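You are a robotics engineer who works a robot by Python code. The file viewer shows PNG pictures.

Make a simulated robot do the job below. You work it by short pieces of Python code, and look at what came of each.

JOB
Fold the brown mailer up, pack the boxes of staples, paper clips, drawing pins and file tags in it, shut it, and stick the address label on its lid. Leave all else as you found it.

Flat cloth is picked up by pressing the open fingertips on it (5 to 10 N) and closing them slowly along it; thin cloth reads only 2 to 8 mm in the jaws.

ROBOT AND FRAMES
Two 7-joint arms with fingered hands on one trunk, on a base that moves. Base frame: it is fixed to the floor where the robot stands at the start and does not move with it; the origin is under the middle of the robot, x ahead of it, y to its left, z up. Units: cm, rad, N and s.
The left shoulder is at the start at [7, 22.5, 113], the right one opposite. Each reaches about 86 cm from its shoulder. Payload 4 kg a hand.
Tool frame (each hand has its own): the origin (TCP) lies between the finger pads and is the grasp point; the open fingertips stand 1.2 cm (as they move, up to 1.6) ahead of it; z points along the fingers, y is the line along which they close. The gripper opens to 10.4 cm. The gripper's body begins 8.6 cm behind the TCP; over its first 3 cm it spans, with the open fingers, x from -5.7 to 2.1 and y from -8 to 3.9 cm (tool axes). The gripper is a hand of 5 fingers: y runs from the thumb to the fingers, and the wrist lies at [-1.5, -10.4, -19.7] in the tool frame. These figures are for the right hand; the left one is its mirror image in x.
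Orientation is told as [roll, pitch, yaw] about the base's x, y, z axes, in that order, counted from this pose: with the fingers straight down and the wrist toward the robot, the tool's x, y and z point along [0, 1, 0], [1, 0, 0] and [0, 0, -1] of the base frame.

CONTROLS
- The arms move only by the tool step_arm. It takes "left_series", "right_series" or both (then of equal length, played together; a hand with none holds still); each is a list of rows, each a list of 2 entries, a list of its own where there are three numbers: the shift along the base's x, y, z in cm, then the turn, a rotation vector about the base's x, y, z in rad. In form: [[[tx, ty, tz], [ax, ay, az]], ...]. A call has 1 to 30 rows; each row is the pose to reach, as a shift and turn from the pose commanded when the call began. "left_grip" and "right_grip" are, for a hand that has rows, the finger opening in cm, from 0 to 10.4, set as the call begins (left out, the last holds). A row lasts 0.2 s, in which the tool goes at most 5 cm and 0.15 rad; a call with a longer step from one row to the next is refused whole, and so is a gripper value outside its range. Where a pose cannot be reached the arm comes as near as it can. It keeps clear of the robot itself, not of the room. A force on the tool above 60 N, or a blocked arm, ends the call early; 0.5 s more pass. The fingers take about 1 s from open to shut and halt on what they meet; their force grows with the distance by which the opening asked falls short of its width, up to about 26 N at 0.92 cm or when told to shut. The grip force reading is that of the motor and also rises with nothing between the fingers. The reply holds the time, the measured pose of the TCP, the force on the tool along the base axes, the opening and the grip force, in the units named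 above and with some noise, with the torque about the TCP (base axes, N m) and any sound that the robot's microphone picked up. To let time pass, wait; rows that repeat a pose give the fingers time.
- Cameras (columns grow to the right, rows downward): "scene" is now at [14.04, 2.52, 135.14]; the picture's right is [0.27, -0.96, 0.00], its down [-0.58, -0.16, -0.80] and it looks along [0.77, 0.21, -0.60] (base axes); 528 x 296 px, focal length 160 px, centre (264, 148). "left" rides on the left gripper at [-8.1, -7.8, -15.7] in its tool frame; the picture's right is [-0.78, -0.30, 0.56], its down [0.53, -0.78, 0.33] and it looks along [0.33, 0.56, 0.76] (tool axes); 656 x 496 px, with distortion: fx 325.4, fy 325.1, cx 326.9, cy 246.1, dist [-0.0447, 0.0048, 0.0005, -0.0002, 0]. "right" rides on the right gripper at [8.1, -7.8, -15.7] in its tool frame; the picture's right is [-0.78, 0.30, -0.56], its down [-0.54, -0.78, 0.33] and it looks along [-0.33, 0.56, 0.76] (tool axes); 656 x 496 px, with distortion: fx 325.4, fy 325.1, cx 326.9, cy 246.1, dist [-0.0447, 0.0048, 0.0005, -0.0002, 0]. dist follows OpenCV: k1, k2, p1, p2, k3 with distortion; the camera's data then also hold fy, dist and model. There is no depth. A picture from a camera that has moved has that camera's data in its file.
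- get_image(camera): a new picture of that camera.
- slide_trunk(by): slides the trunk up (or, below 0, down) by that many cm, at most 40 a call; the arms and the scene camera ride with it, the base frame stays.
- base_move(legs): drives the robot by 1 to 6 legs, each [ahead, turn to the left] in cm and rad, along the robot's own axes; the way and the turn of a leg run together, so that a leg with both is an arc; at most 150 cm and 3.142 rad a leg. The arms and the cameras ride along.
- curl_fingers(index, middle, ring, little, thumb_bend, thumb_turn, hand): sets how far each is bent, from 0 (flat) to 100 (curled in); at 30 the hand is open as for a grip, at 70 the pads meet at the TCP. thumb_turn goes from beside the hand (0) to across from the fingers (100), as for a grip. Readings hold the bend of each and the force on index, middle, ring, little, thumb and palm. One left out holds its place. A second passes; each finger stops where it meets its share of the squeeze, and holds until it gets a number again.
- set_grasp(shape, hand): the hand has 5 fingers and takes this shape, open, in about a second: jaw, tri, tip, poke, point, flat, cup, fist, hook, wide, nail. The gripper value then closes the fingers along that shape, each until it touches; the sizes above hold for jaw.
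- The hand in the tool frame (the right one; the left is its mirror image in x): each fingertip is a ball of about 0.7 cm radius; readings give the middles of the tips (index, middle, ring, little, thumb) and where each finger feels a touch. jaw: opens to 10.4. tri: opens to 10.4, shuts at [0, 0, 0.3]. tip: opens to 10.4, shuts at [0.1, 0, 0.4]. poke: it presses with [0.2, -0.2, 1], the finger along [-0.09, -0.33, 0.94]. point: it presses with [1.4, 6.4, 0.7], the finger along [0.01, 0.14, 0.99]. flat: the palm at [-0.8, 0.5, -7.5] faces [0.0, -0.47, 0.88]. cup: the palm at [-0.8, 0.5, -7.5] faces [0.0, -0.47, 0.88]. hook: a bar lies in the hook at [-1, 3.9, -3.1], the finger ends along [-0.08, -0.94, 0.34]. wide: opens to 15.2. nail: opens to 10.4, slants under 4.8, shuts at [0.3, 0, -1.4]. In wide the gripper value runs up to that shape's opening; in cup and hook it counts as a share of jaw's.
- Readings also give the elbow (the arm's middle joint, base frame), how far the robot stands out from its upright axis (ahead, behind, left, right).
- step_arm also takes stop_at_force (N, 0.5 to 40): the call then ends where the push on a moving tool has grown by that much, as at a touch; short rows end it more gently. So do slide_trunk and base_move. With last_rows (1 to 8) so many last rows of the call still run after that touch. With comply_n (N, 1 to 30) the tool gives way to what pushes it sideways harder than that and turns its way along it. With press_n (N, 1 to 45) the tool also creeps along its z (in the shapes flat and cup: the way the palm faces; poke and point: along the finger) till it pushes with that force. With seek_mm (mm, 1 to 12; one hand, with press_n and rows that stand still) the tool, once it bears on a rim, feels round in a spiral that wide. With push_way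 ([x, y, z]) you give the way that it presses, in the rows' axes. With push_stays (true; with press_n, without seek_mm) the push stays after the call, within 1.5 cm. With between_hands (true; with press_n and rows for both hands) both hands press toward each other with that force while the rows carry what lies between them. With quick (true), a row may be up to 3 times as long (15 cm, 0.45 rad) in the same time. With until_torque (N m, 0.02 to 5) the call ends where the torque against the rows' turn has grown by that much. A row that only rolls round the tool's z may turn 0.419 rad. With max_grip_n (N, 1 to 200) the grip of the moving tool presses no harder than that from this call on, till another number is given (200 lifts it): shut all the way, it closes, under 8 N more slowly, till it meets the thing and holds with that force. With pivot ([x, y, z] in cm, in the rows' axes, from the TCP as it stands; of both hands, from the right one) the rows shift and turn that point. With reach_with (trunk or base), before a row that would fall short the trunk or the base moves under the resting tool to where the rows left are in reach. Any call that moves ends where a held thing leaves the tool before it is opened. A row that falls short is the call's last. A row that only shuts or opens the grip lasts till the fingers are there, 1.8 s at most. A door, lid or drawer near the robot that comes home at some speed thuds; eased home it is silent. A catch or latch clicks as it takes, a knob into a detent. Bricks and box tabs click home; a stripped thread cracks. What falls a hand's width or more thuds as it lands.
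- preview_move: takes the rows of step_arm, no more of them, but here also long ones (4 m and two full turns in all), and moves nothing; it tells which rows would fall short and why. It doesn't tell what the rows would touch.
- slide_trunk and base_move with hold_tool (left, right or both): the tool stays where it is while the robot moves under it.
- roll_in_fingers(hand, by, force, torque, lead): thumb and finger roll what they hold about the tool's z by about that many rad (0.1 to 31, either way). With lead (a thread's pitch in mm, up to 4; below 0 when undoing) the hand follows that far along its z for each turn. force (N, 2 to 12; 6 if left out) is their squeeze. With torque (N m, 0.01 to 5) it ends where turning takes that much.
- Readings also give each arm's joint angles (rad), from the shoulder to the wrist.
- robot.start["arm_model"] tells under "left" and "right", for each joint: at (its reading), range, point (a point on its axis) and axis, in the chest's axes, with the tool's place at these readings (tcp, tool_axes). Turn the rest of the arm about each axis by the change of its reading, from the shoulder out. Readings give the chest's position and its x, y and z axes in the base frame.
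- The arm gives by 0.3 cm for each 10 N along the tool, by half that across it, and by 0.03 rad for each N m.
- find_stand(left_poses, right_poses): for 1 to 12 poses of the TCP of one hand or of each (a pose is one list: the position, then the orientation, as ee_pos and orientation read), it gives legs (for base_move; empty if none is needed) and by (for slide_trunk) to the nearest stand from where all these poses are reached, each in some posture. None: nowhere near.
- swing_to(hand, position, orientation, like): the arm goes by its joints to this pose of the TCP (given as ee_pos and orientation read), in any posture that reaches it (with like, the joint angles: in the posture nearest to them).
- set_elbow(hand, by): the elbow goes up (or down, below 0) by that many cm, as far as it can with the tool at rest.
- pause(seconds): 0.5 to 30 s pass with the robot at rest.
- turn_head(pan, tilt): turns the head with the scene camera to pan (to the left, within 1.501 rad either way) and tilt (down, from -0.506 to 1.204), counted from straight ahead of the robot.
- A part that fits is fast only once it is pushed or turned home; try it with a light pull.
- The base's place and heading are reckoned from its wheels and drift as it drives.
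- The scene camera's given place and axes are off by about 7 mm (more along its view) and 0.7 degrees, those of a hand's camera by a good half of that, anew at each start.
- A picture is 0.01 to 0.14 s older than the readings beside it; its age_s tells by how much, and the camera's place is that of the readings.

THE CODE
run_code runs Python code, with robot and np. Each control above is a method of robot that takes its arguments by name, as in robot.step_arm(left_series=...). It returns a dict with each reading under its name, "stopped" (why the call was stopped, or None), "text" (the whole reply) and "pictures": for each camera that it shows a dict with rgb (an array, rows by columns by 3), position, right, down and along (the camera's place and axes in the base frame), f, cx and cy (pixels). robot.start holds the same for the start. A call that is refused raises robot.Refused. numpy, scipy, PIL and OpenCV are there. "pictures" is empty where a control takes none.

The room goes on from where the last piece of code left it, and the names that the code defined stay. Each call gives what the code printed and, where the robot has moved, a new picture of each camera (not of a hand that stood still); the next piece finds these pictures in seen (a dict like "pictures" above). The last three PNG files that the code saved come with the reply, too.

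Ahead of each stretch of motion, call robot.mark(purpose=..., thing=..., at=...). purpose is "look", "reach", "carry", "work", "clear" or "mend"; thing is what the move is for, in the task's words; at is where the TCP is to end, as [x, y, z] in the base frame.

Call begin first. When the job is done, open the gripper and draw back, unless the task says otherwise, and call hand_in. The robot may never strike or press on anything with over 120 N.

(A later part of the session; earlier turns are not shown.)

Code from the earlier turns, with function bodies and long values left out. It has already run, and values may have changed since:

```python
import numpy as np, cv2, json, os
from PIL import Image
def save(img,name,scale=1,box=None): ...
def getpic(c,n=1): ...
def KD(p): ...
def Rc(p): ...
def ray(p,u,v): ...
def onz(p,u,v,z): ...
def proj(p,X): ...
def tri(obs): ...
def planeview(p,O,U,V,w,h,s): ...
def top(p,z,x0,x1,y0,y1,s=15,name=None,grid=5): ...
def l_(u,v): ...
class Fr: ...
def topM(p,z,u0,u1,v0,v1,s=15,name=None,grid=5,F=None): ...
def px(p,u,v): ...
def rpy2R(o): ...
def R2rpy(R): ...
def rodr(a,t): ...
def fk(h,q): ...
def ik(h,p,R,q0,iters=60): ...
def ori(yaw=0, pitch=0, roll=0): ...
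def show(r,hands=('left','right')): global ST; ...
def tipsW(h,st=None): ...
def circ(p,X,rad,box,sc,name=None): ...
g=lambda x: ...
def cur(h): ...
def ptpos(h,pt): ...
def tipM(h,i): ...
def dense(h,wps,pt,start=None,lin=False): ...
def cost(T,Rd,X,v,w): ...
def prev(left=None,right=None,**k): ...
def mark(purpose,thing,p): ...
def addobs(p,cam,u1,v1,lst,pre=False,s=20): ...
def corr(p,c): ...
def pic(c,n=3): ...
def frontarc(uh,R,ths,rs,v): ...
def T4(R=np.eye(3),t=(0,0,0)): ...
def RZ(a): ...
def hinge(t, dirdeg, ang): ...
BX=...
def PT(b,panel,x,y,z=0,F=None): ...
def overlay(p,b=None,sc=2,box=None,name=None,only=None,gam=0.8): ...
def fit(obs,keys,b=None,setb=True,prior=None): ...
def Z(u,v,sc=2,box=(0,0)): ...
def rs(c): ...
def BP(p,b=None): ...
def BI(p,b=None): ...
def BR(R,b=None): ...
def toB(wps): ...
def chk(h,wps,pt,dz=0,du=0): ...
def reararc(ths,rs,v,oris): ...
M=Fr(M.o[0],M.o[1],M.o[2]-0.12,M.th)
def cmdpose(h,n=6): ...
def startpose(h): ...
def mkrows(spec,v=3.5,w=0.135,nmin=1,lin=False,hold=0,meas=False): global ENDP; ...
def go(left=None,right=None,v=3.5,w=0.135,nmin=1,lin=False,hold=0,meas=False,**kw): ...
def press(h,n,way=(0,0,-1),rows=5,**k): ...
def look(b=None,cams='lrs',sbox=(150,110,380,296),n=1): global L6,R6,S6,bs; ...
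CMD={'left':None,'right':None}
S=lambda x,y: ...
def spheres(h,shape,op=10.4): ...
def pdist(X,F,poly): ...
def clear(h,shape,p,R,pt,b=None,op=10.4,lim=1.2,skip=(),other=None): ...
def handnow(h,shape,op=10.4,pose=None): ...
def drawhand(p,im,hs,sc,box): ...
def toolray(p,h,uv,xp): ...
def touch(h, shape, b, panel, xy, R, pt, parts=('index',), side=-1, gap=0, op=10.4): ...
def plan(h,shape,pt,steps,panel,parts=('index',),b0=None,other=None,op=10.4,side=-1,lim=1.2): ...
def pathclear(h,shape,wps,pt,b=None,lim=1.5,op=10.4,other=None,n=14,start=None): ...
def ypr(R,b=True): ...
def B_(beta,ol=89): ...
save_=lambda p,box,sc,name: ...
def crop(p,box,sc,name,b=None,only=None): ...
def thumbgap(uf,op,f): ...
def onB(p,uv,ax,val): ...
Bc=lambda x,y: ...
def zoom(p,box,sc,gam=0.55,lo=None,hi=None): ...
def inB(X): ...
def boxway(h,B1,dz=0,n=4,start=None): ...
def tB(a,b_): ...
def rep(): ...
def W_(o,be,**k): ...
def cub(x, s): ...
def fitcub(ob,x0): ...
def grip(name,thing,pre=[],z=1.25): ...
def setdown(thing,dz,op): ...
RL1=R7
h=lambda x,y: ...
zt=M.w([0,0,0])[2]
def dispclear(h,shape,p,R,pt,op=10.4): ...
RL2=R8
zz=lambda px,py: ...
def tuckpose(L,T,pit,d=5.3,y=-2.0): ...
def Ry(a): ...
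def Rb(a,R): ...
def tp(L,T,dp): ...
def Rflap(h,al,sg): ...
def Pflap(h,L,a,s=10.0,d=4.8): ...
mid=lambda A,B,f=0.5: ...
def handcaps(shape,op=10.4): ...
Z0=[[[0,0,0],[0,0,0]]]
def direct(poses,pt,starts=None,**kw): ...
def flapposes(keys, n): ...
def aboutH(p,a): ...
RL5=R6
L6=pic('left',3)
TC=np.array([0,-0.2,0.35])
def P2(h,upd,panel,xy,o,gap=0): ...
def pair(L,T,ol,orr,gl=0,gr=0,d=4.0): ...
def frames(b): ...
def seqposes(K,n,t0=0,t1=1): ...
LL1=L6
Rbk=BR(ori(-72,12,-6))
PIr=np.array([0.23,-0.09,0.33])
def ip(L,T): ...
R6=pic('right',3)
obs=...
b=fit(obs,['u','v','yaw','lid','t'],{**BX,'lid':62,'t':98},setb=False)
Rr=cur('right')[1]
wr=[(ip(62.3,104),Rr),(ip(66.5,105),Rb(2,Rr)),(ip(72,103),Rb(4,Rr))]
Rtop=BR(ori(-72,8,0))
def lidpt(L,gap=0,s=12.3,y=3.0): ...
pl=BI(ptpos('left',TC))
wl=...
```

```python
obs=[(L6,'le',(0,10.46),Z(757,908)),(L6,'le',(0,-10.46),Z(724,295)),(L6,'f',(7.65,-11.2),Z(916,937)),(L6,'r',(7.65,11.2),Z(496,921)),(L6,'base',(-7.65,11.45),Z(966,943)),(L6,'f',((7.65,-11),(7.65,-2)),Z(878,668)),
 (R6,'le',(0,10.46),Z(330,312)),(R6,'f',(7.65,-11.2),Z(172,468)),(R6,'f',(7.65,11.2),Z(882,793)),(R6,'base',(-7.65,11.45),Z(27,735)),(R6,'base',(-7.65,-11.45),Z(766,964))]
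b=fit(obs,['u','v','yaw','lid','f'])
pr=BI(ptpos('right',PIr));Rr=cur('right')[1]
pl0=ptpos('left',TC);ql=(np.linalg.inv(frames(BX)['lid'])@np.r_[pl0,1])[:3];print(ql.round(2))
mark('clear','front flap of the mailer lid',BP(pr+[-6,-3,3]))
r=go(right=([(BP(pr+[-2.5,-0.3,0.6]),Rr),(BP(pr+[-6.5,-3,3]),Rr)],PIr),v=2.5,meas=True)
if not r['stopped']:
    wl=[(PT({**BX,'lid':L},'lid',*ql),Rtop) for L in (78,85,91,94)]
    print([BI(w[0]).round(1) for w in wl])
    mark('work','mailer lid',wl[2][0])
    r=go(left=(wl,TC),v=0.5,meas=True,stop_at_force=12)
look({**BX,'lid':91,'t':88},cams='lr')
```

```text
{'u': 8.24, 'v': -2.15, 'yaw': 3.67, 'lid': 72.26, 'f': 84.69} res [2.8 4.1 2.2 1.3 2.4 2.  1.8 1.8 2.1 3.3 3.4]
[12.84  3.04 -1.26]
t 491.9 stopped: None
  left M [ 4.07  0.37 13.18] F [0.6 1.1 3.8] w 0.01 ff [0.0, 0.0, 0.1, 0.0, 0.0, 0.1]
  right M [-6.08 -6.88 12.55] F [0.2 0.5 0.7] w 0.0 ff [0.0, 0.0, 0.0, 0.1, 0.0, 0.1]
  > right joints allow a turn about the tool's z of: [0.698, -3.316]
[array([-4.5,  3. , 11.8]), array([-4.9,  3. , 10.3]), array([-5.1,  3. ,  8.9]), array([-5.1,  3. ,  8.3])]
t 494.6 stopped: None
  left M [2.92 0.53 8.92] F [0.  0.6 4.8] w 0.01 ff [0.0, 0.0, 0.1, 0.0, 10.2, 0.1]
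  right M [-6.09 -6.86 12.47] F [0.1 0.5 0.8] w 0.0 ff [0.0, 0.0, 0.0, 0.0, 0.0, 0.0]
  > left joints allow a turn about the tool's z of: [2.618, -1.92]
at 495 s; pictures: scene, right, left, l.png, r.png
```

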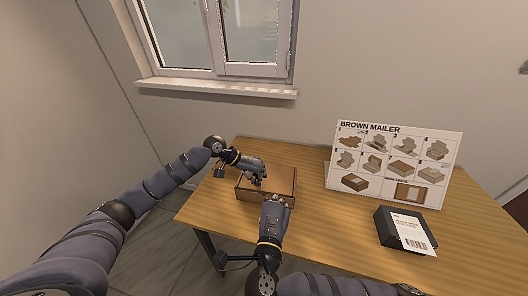

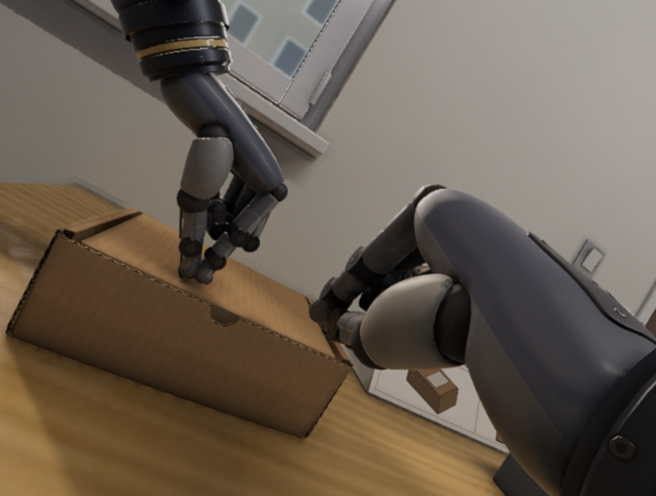

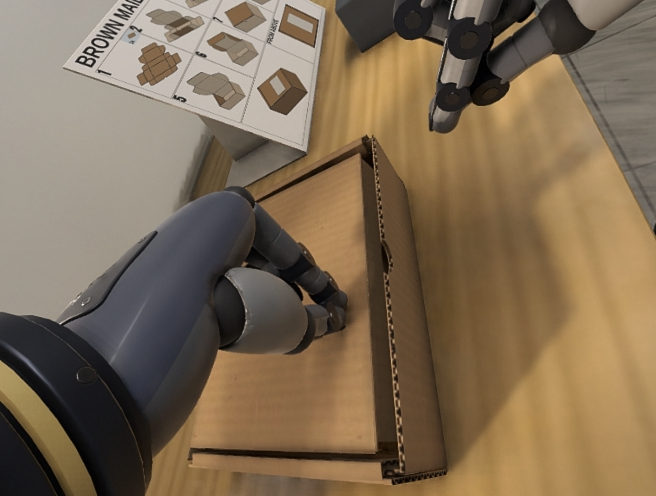

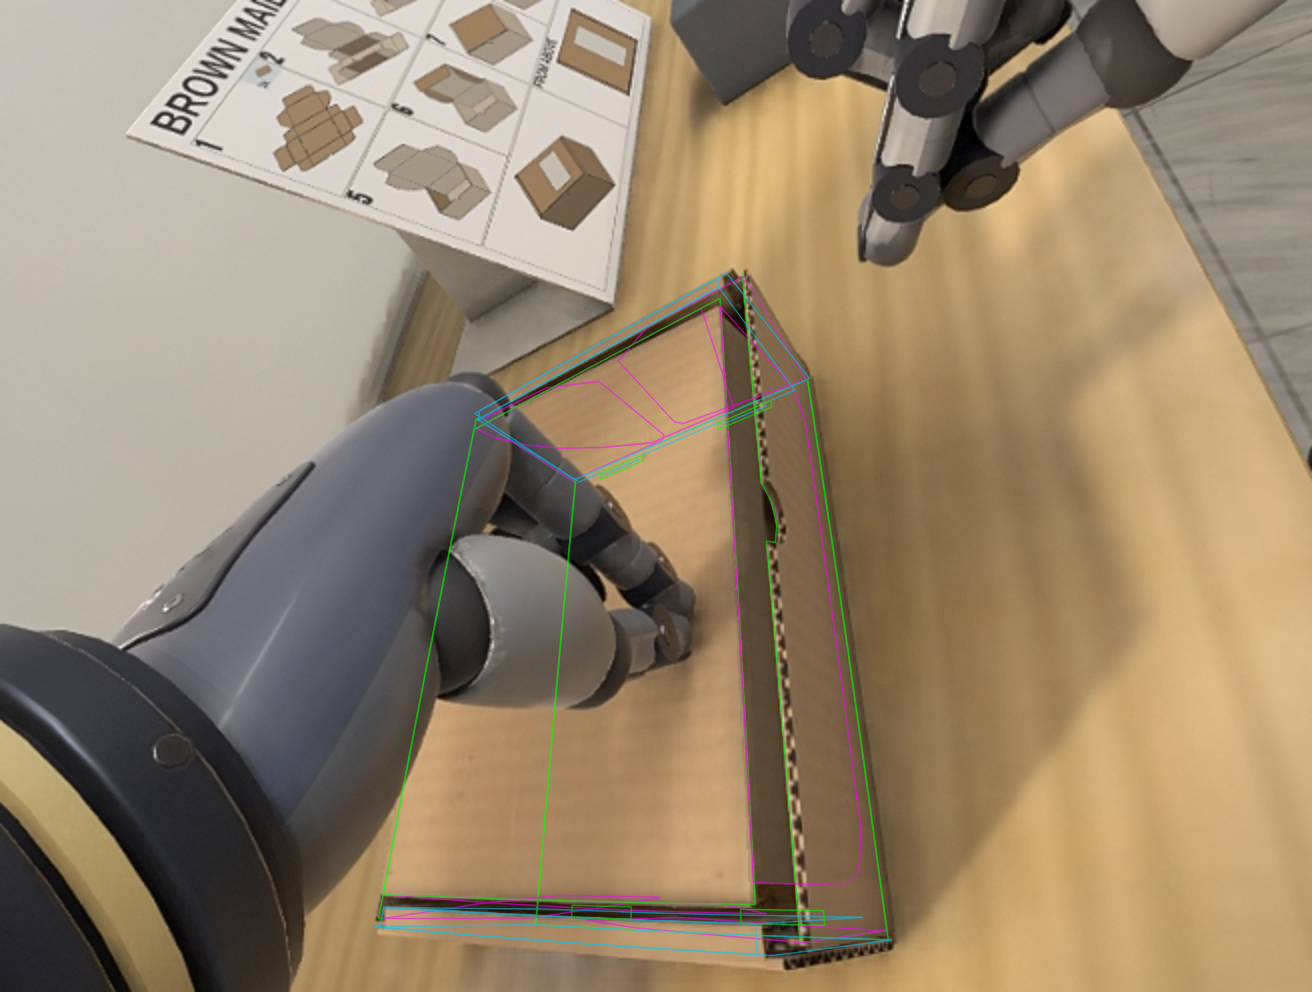

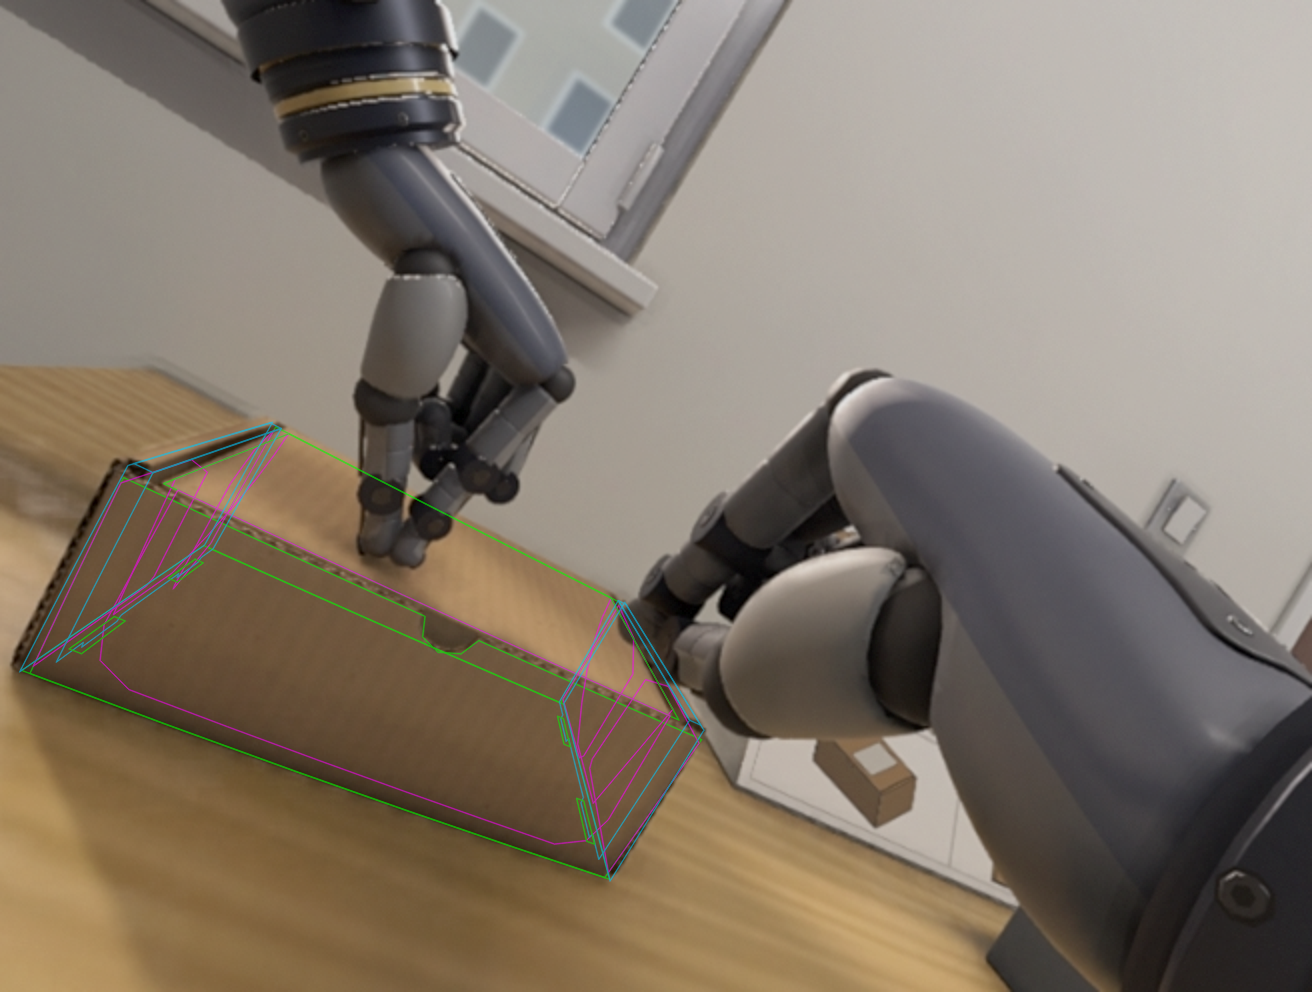

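```python
CMD['left']=None
r=show(robot.step_arm(left_series=Z0*6,press_n=10,push_way=[0,0,-1]))
print(r.get('heard'),BI(ptpos('left',TC)))
look({**BX,'lid':93,'t':88},cams='l')
```

```text
t 498.2 stopped: None
  left M [2.9  0.58 8.9 ] F [ 0.5  1.8 10.3] w 0.01 ff [0.0, 0.1, 0.1, 0.1, 14.4, 0.1]
  right M [-6.11 -6.87 12.49] F [-0.3 -0.8  0. ] w 0.0 ff [0.0, 0.0, 0.0, 0.1, 0.1, 0.0]
  > left joints allow a turn about the tool's z of: [2.618, -1.92]
None [-5.194  3.212  8.526]
at 498 s; pictures: scene, l.png
```

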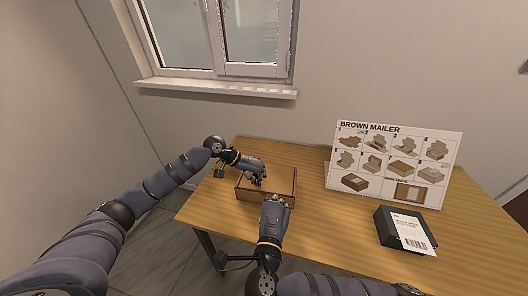

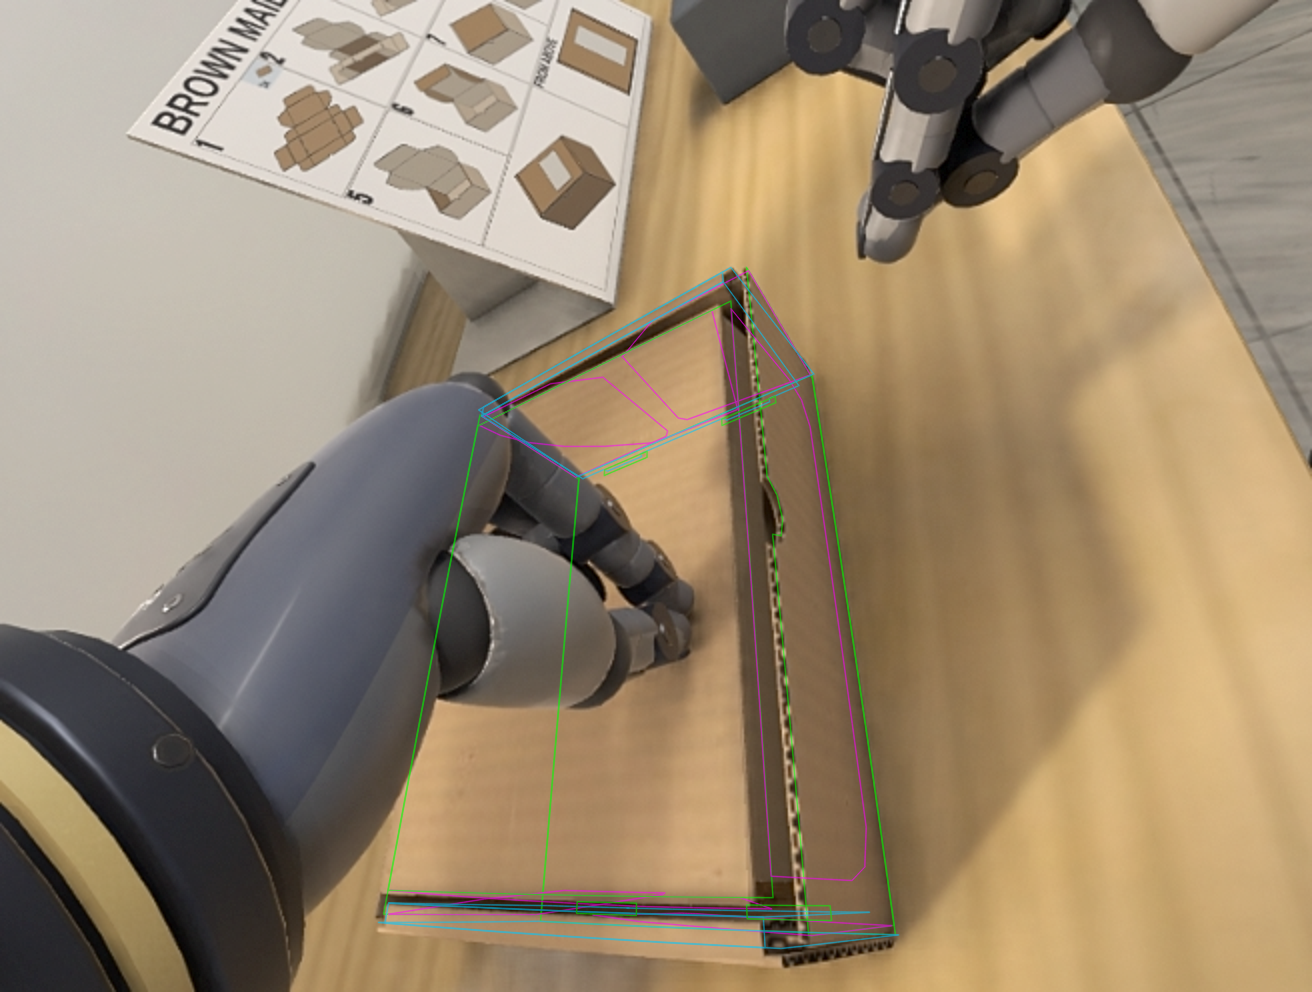

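```python
X1=tri([(RL1,*Z(153,521)),(RL2,72,153)]);X2=tri([(RL1,*Z(534,369)),(RL2,341,101),(RL5,*Z(1085,73))]);X3=tri([(RL1,*Z(415,178)),(RL5,*Z(1037,141)),(LL1,*Z(725,106))])
for X in (X1,X2,X3): print(M.m(X[0]).round(2),X[1])
S7=pic('scene',4)
a=zoom(S7,(365,195,445,265),10,0.8);b_=zoom(LL1,(335,0,445,70),10,0.8)
Image.fromarray(np.hstack([a,b_])).save('z.png')
Image.fromarray(zoom(RL5,(480,10,656,110),8,0.7)).save('z2.png')
Image.fromarray(zoom(RL2,(0,0,400,270),3.5,0.7)).save('z3.png')
```

```text
[ -7.37 -53.24   7.51] [array([ 0.3, -0. ]), array([-0.5, -0.1])]
[  3.89 -53.2    7.48] [array([-1.8,  1.2]), array([-1.2,  0.3]), array([-1.3, -1.1])]
[  3.9  -45.56   7.48] [array([-3. ,  1.3]), array([-0.6, -1.1]), array([-0.6,  0.3])]
at 501 s; pictures: z.png, z2.png, z3.png
```

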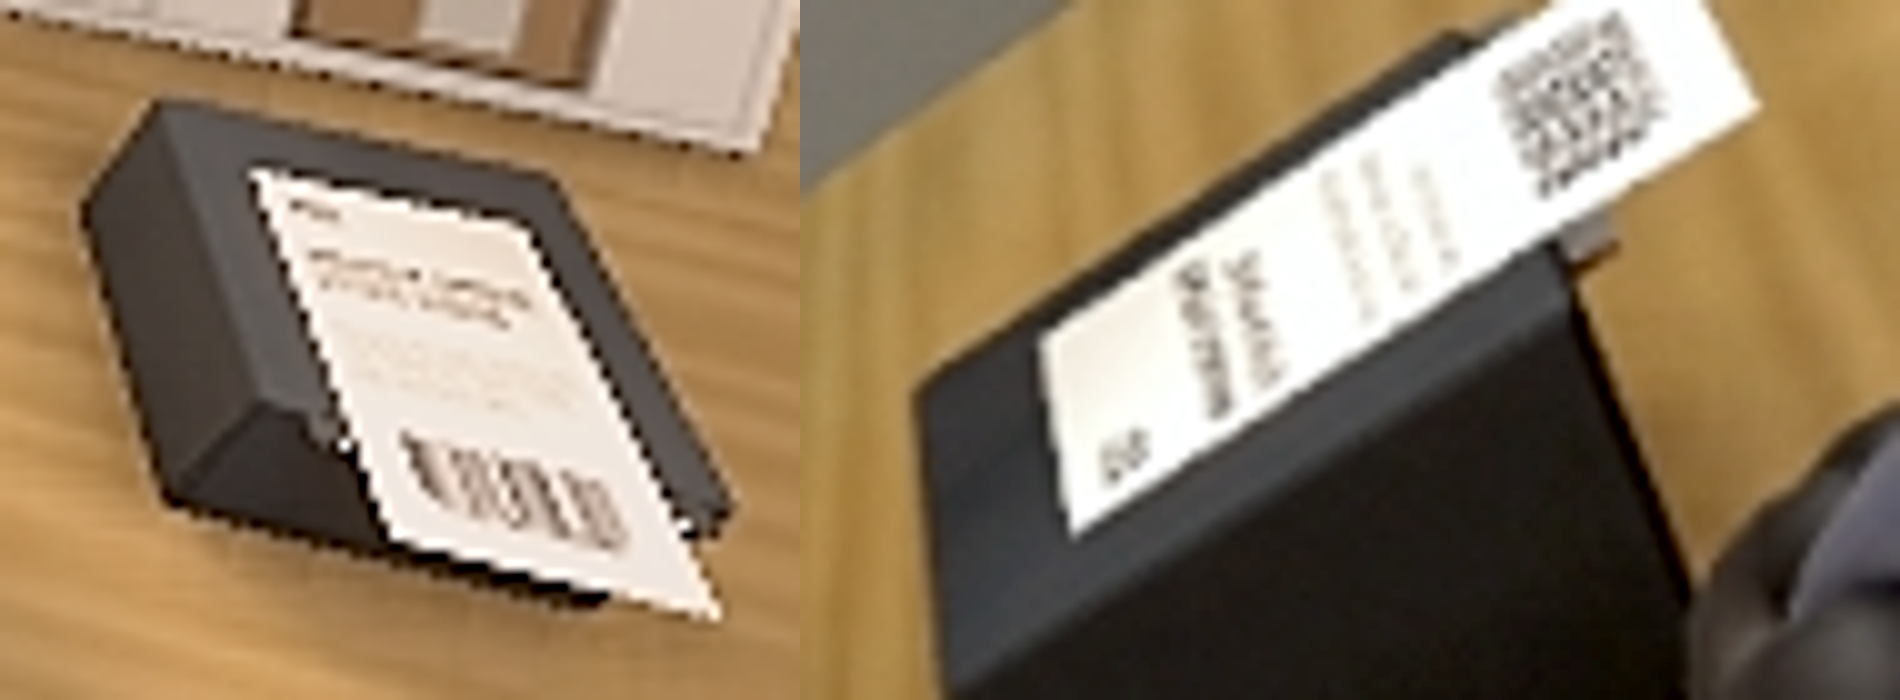

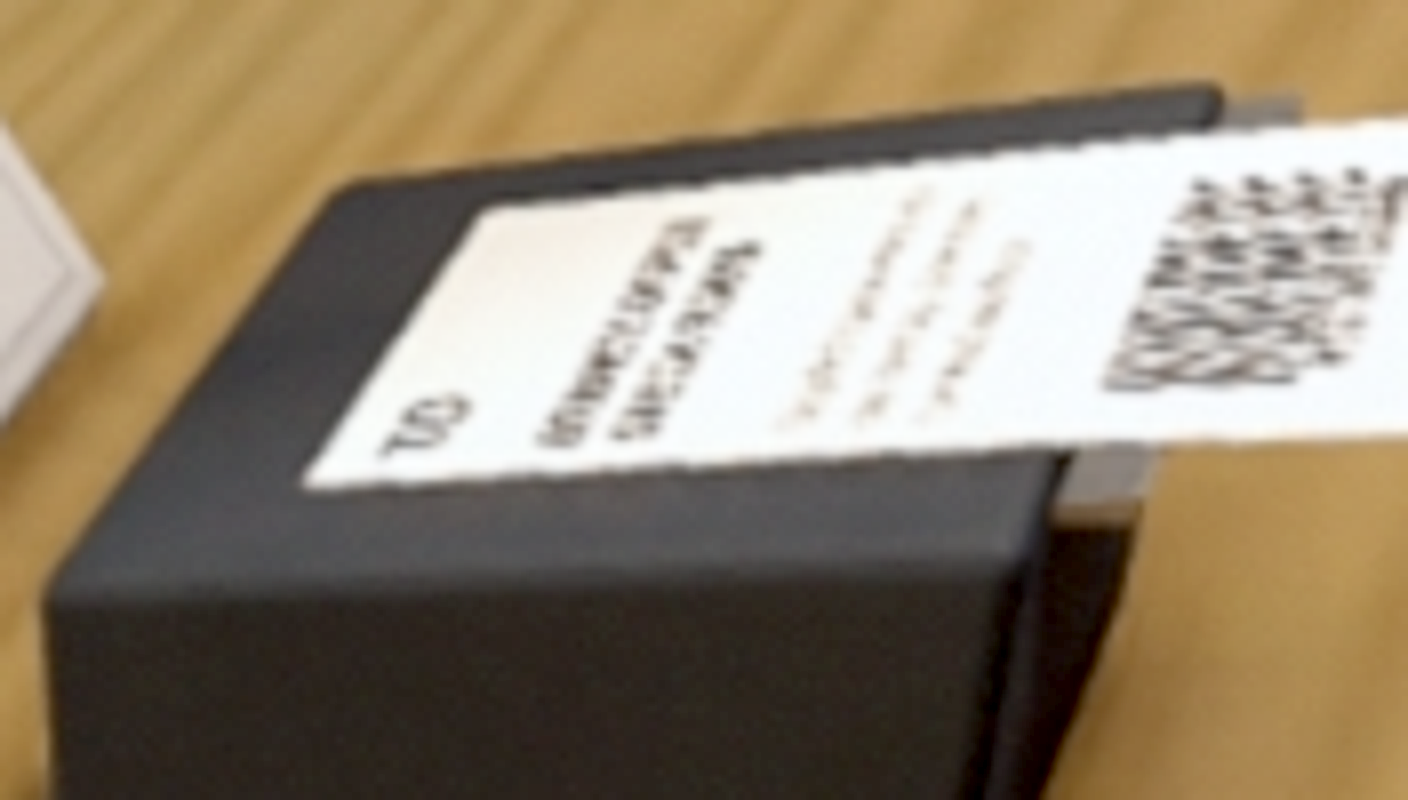

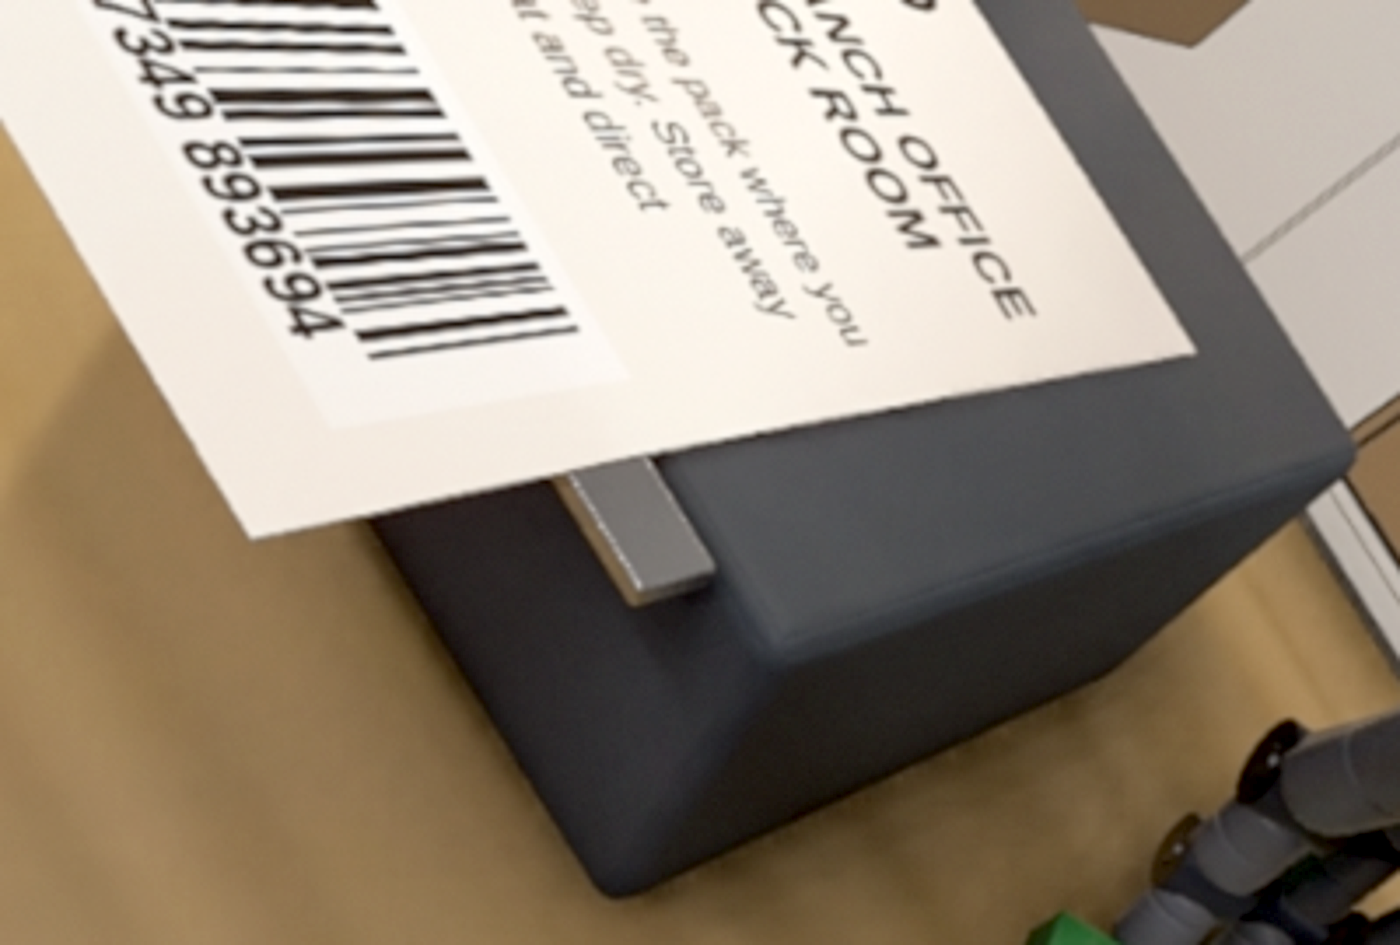

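```python
Xb=tri([(RL1,*Z(293,517)),(RL2,*Z(640,588,3.5))]);print('bar corner',M.m(Xb[0]).round(2),Xb[1])
print('near left',M.m(onz(LL1,*Z(958,103,10,(335,0)),zt+7.5)).round(2))
LAB=dict(u0=-7.37,u1=3.9,v=-49.4,z=7.5)
RLab=ori(0,76,0);PL_=np.array([0,-0.1,0.35])
pg=np.array([-6.15,-49.4,7.5])
Rr=cur('right')[1]
wr=[([-8.5,-24,12],mid(Rr,RLab,0.45)),([-10.3,-43,9.2],RLab),(pg+[-4.0,0,0.3],RLab)]
chk('right',wr+[(pg,RLab)],PL_);pathclear('right','jaw',wr+[(pg,RLab)],PL_,op=4,lim=3)
prev(right=(wr+[(pg,RLab)],PL_),v=4)
Image.fromarray(np.hstack([zoom(RL2,(380,60,656,240),4,0.8)])).save('z.png')
```

```text
bar corner [ -4.81 -54.35   7.3 ] [array([-1.3, -0.4]), array([2. , 0.8])]
near left [ -7.59 -45.51   7.5 ]
['d29 m0.20', 'd34 m0.36', 'd37 m0.47', 'd39 m0.53']
clearance {}
13 rows: every row is in reach
right fingertips at the last pose, as now bent (base frame): [[65.0, -13.3, 83.6], [60.7, -16.0, 84.5], [60.5, -17.9, 84.4], [60.3, -19.2, 84.4], [65.2, -14.3, 83.4]]
at 503 s; pictures: scene, left, z.png
```

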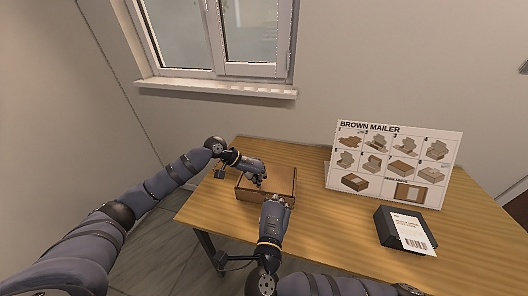

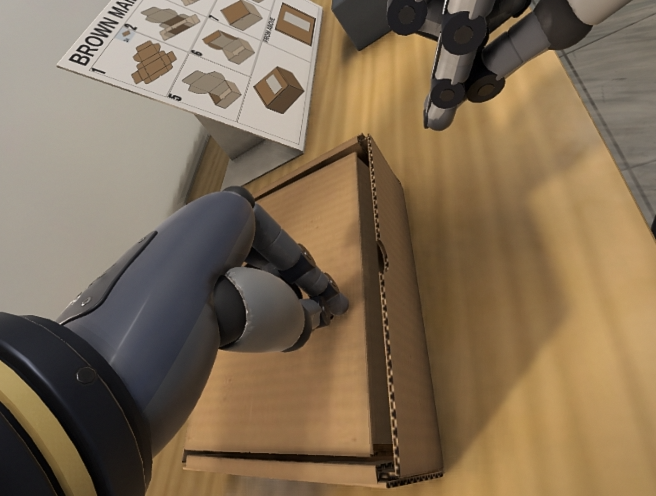

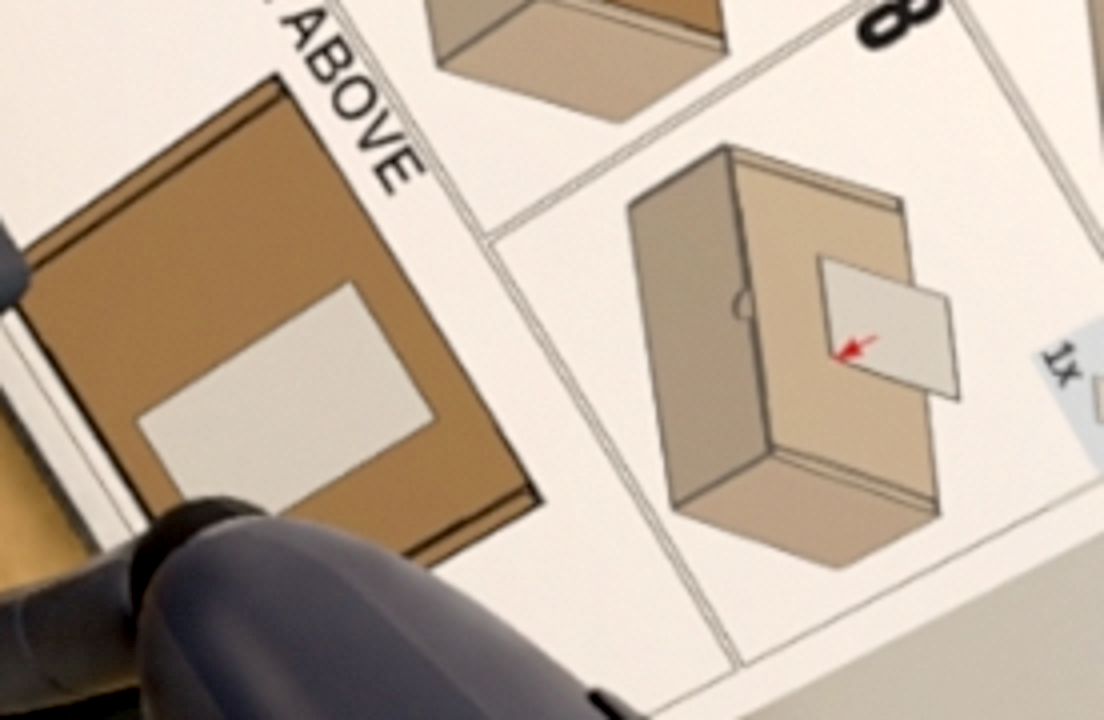

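```python
r=show(robot.set_grasp(shape='tri',hand='right'));print(ST['right_fingertips'])
pl=BI(ptpos('left',TC));CMD['left']=None
wl=[(BP(pl+[0,0,2.5]),Rtop),(BP([1.0,6,14.5]),Rtop)]
mark('reach','address label',pg)
r=go(left=(wl,TC),right=(wr,PL_),v=3.8,right_grip=3.5,left_grip=1.0,max_grip_n=6)
print(ST['right_fingertips'],ST['left_fingertips'])
look({**BX,'lid':91,'t':88},cams='l',n=2)
Image.fromarray(R6['rgb'].astype(np.uint8)).resize((1312,992),Image.BICUBIC).save('r.png')
```

```text
t 505.5 stopped: None
  left M [2.73 0.36 8.61] F [-0.8 -2.1  5.2] w 0.01 ff [0.0, 0.1, 0.1, 0.0, 0.0, 0.0]
  right M [-6.06 -6.89 12.47] F [ 0.1 -0.4 -0.3] w 9.59 ff [0.1, 0.0, 0.0, 0.0, 0.0, 0.0]
[[0.78, 5.5, 0.42], [-0.93, 5.5, 0.34], [-2.45, -0.68, -5.54], [-3.64, -0.78, -6.27], [0.05, -5.68, 0.17]]
t 508.7 stopped: None
  left M [ 9.04  3.83 14.97] F [-0.6 -0.6 -0.1] w 1.05 ff [0.0, 0.0, 0.0, 0.1, 0.0, 0.1]
  right M [-10.33 -49.33   7.99] F [-0.  -0.3 -0.4] w 3.61 ff [0.0, 0.1, 0.0, 0.0, 0.0, 0.0]
  > left joints allow a turn about the tool's z of: [2.269, -3.491]
  > right joints allow a turn about the tool's z of: [1.047, -2.094]
[[0.92, 2.38, 0.44], [-0.96, 2.52, 0.41], [-2.51, -0.7, -5.59], [-3.64, -0.78, -6.27], [-0.04, -2.66, 0.31]] [[-0.13, 1.22, 0.47], [0.92, -0.4, -4.71], [2.51, -0.68, -5.68], [3.72, -0.87, -6.21], [0.0, -1.3, 0.31]]
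at 509 s; pictures: scene, right, left, l.png, r.png
```

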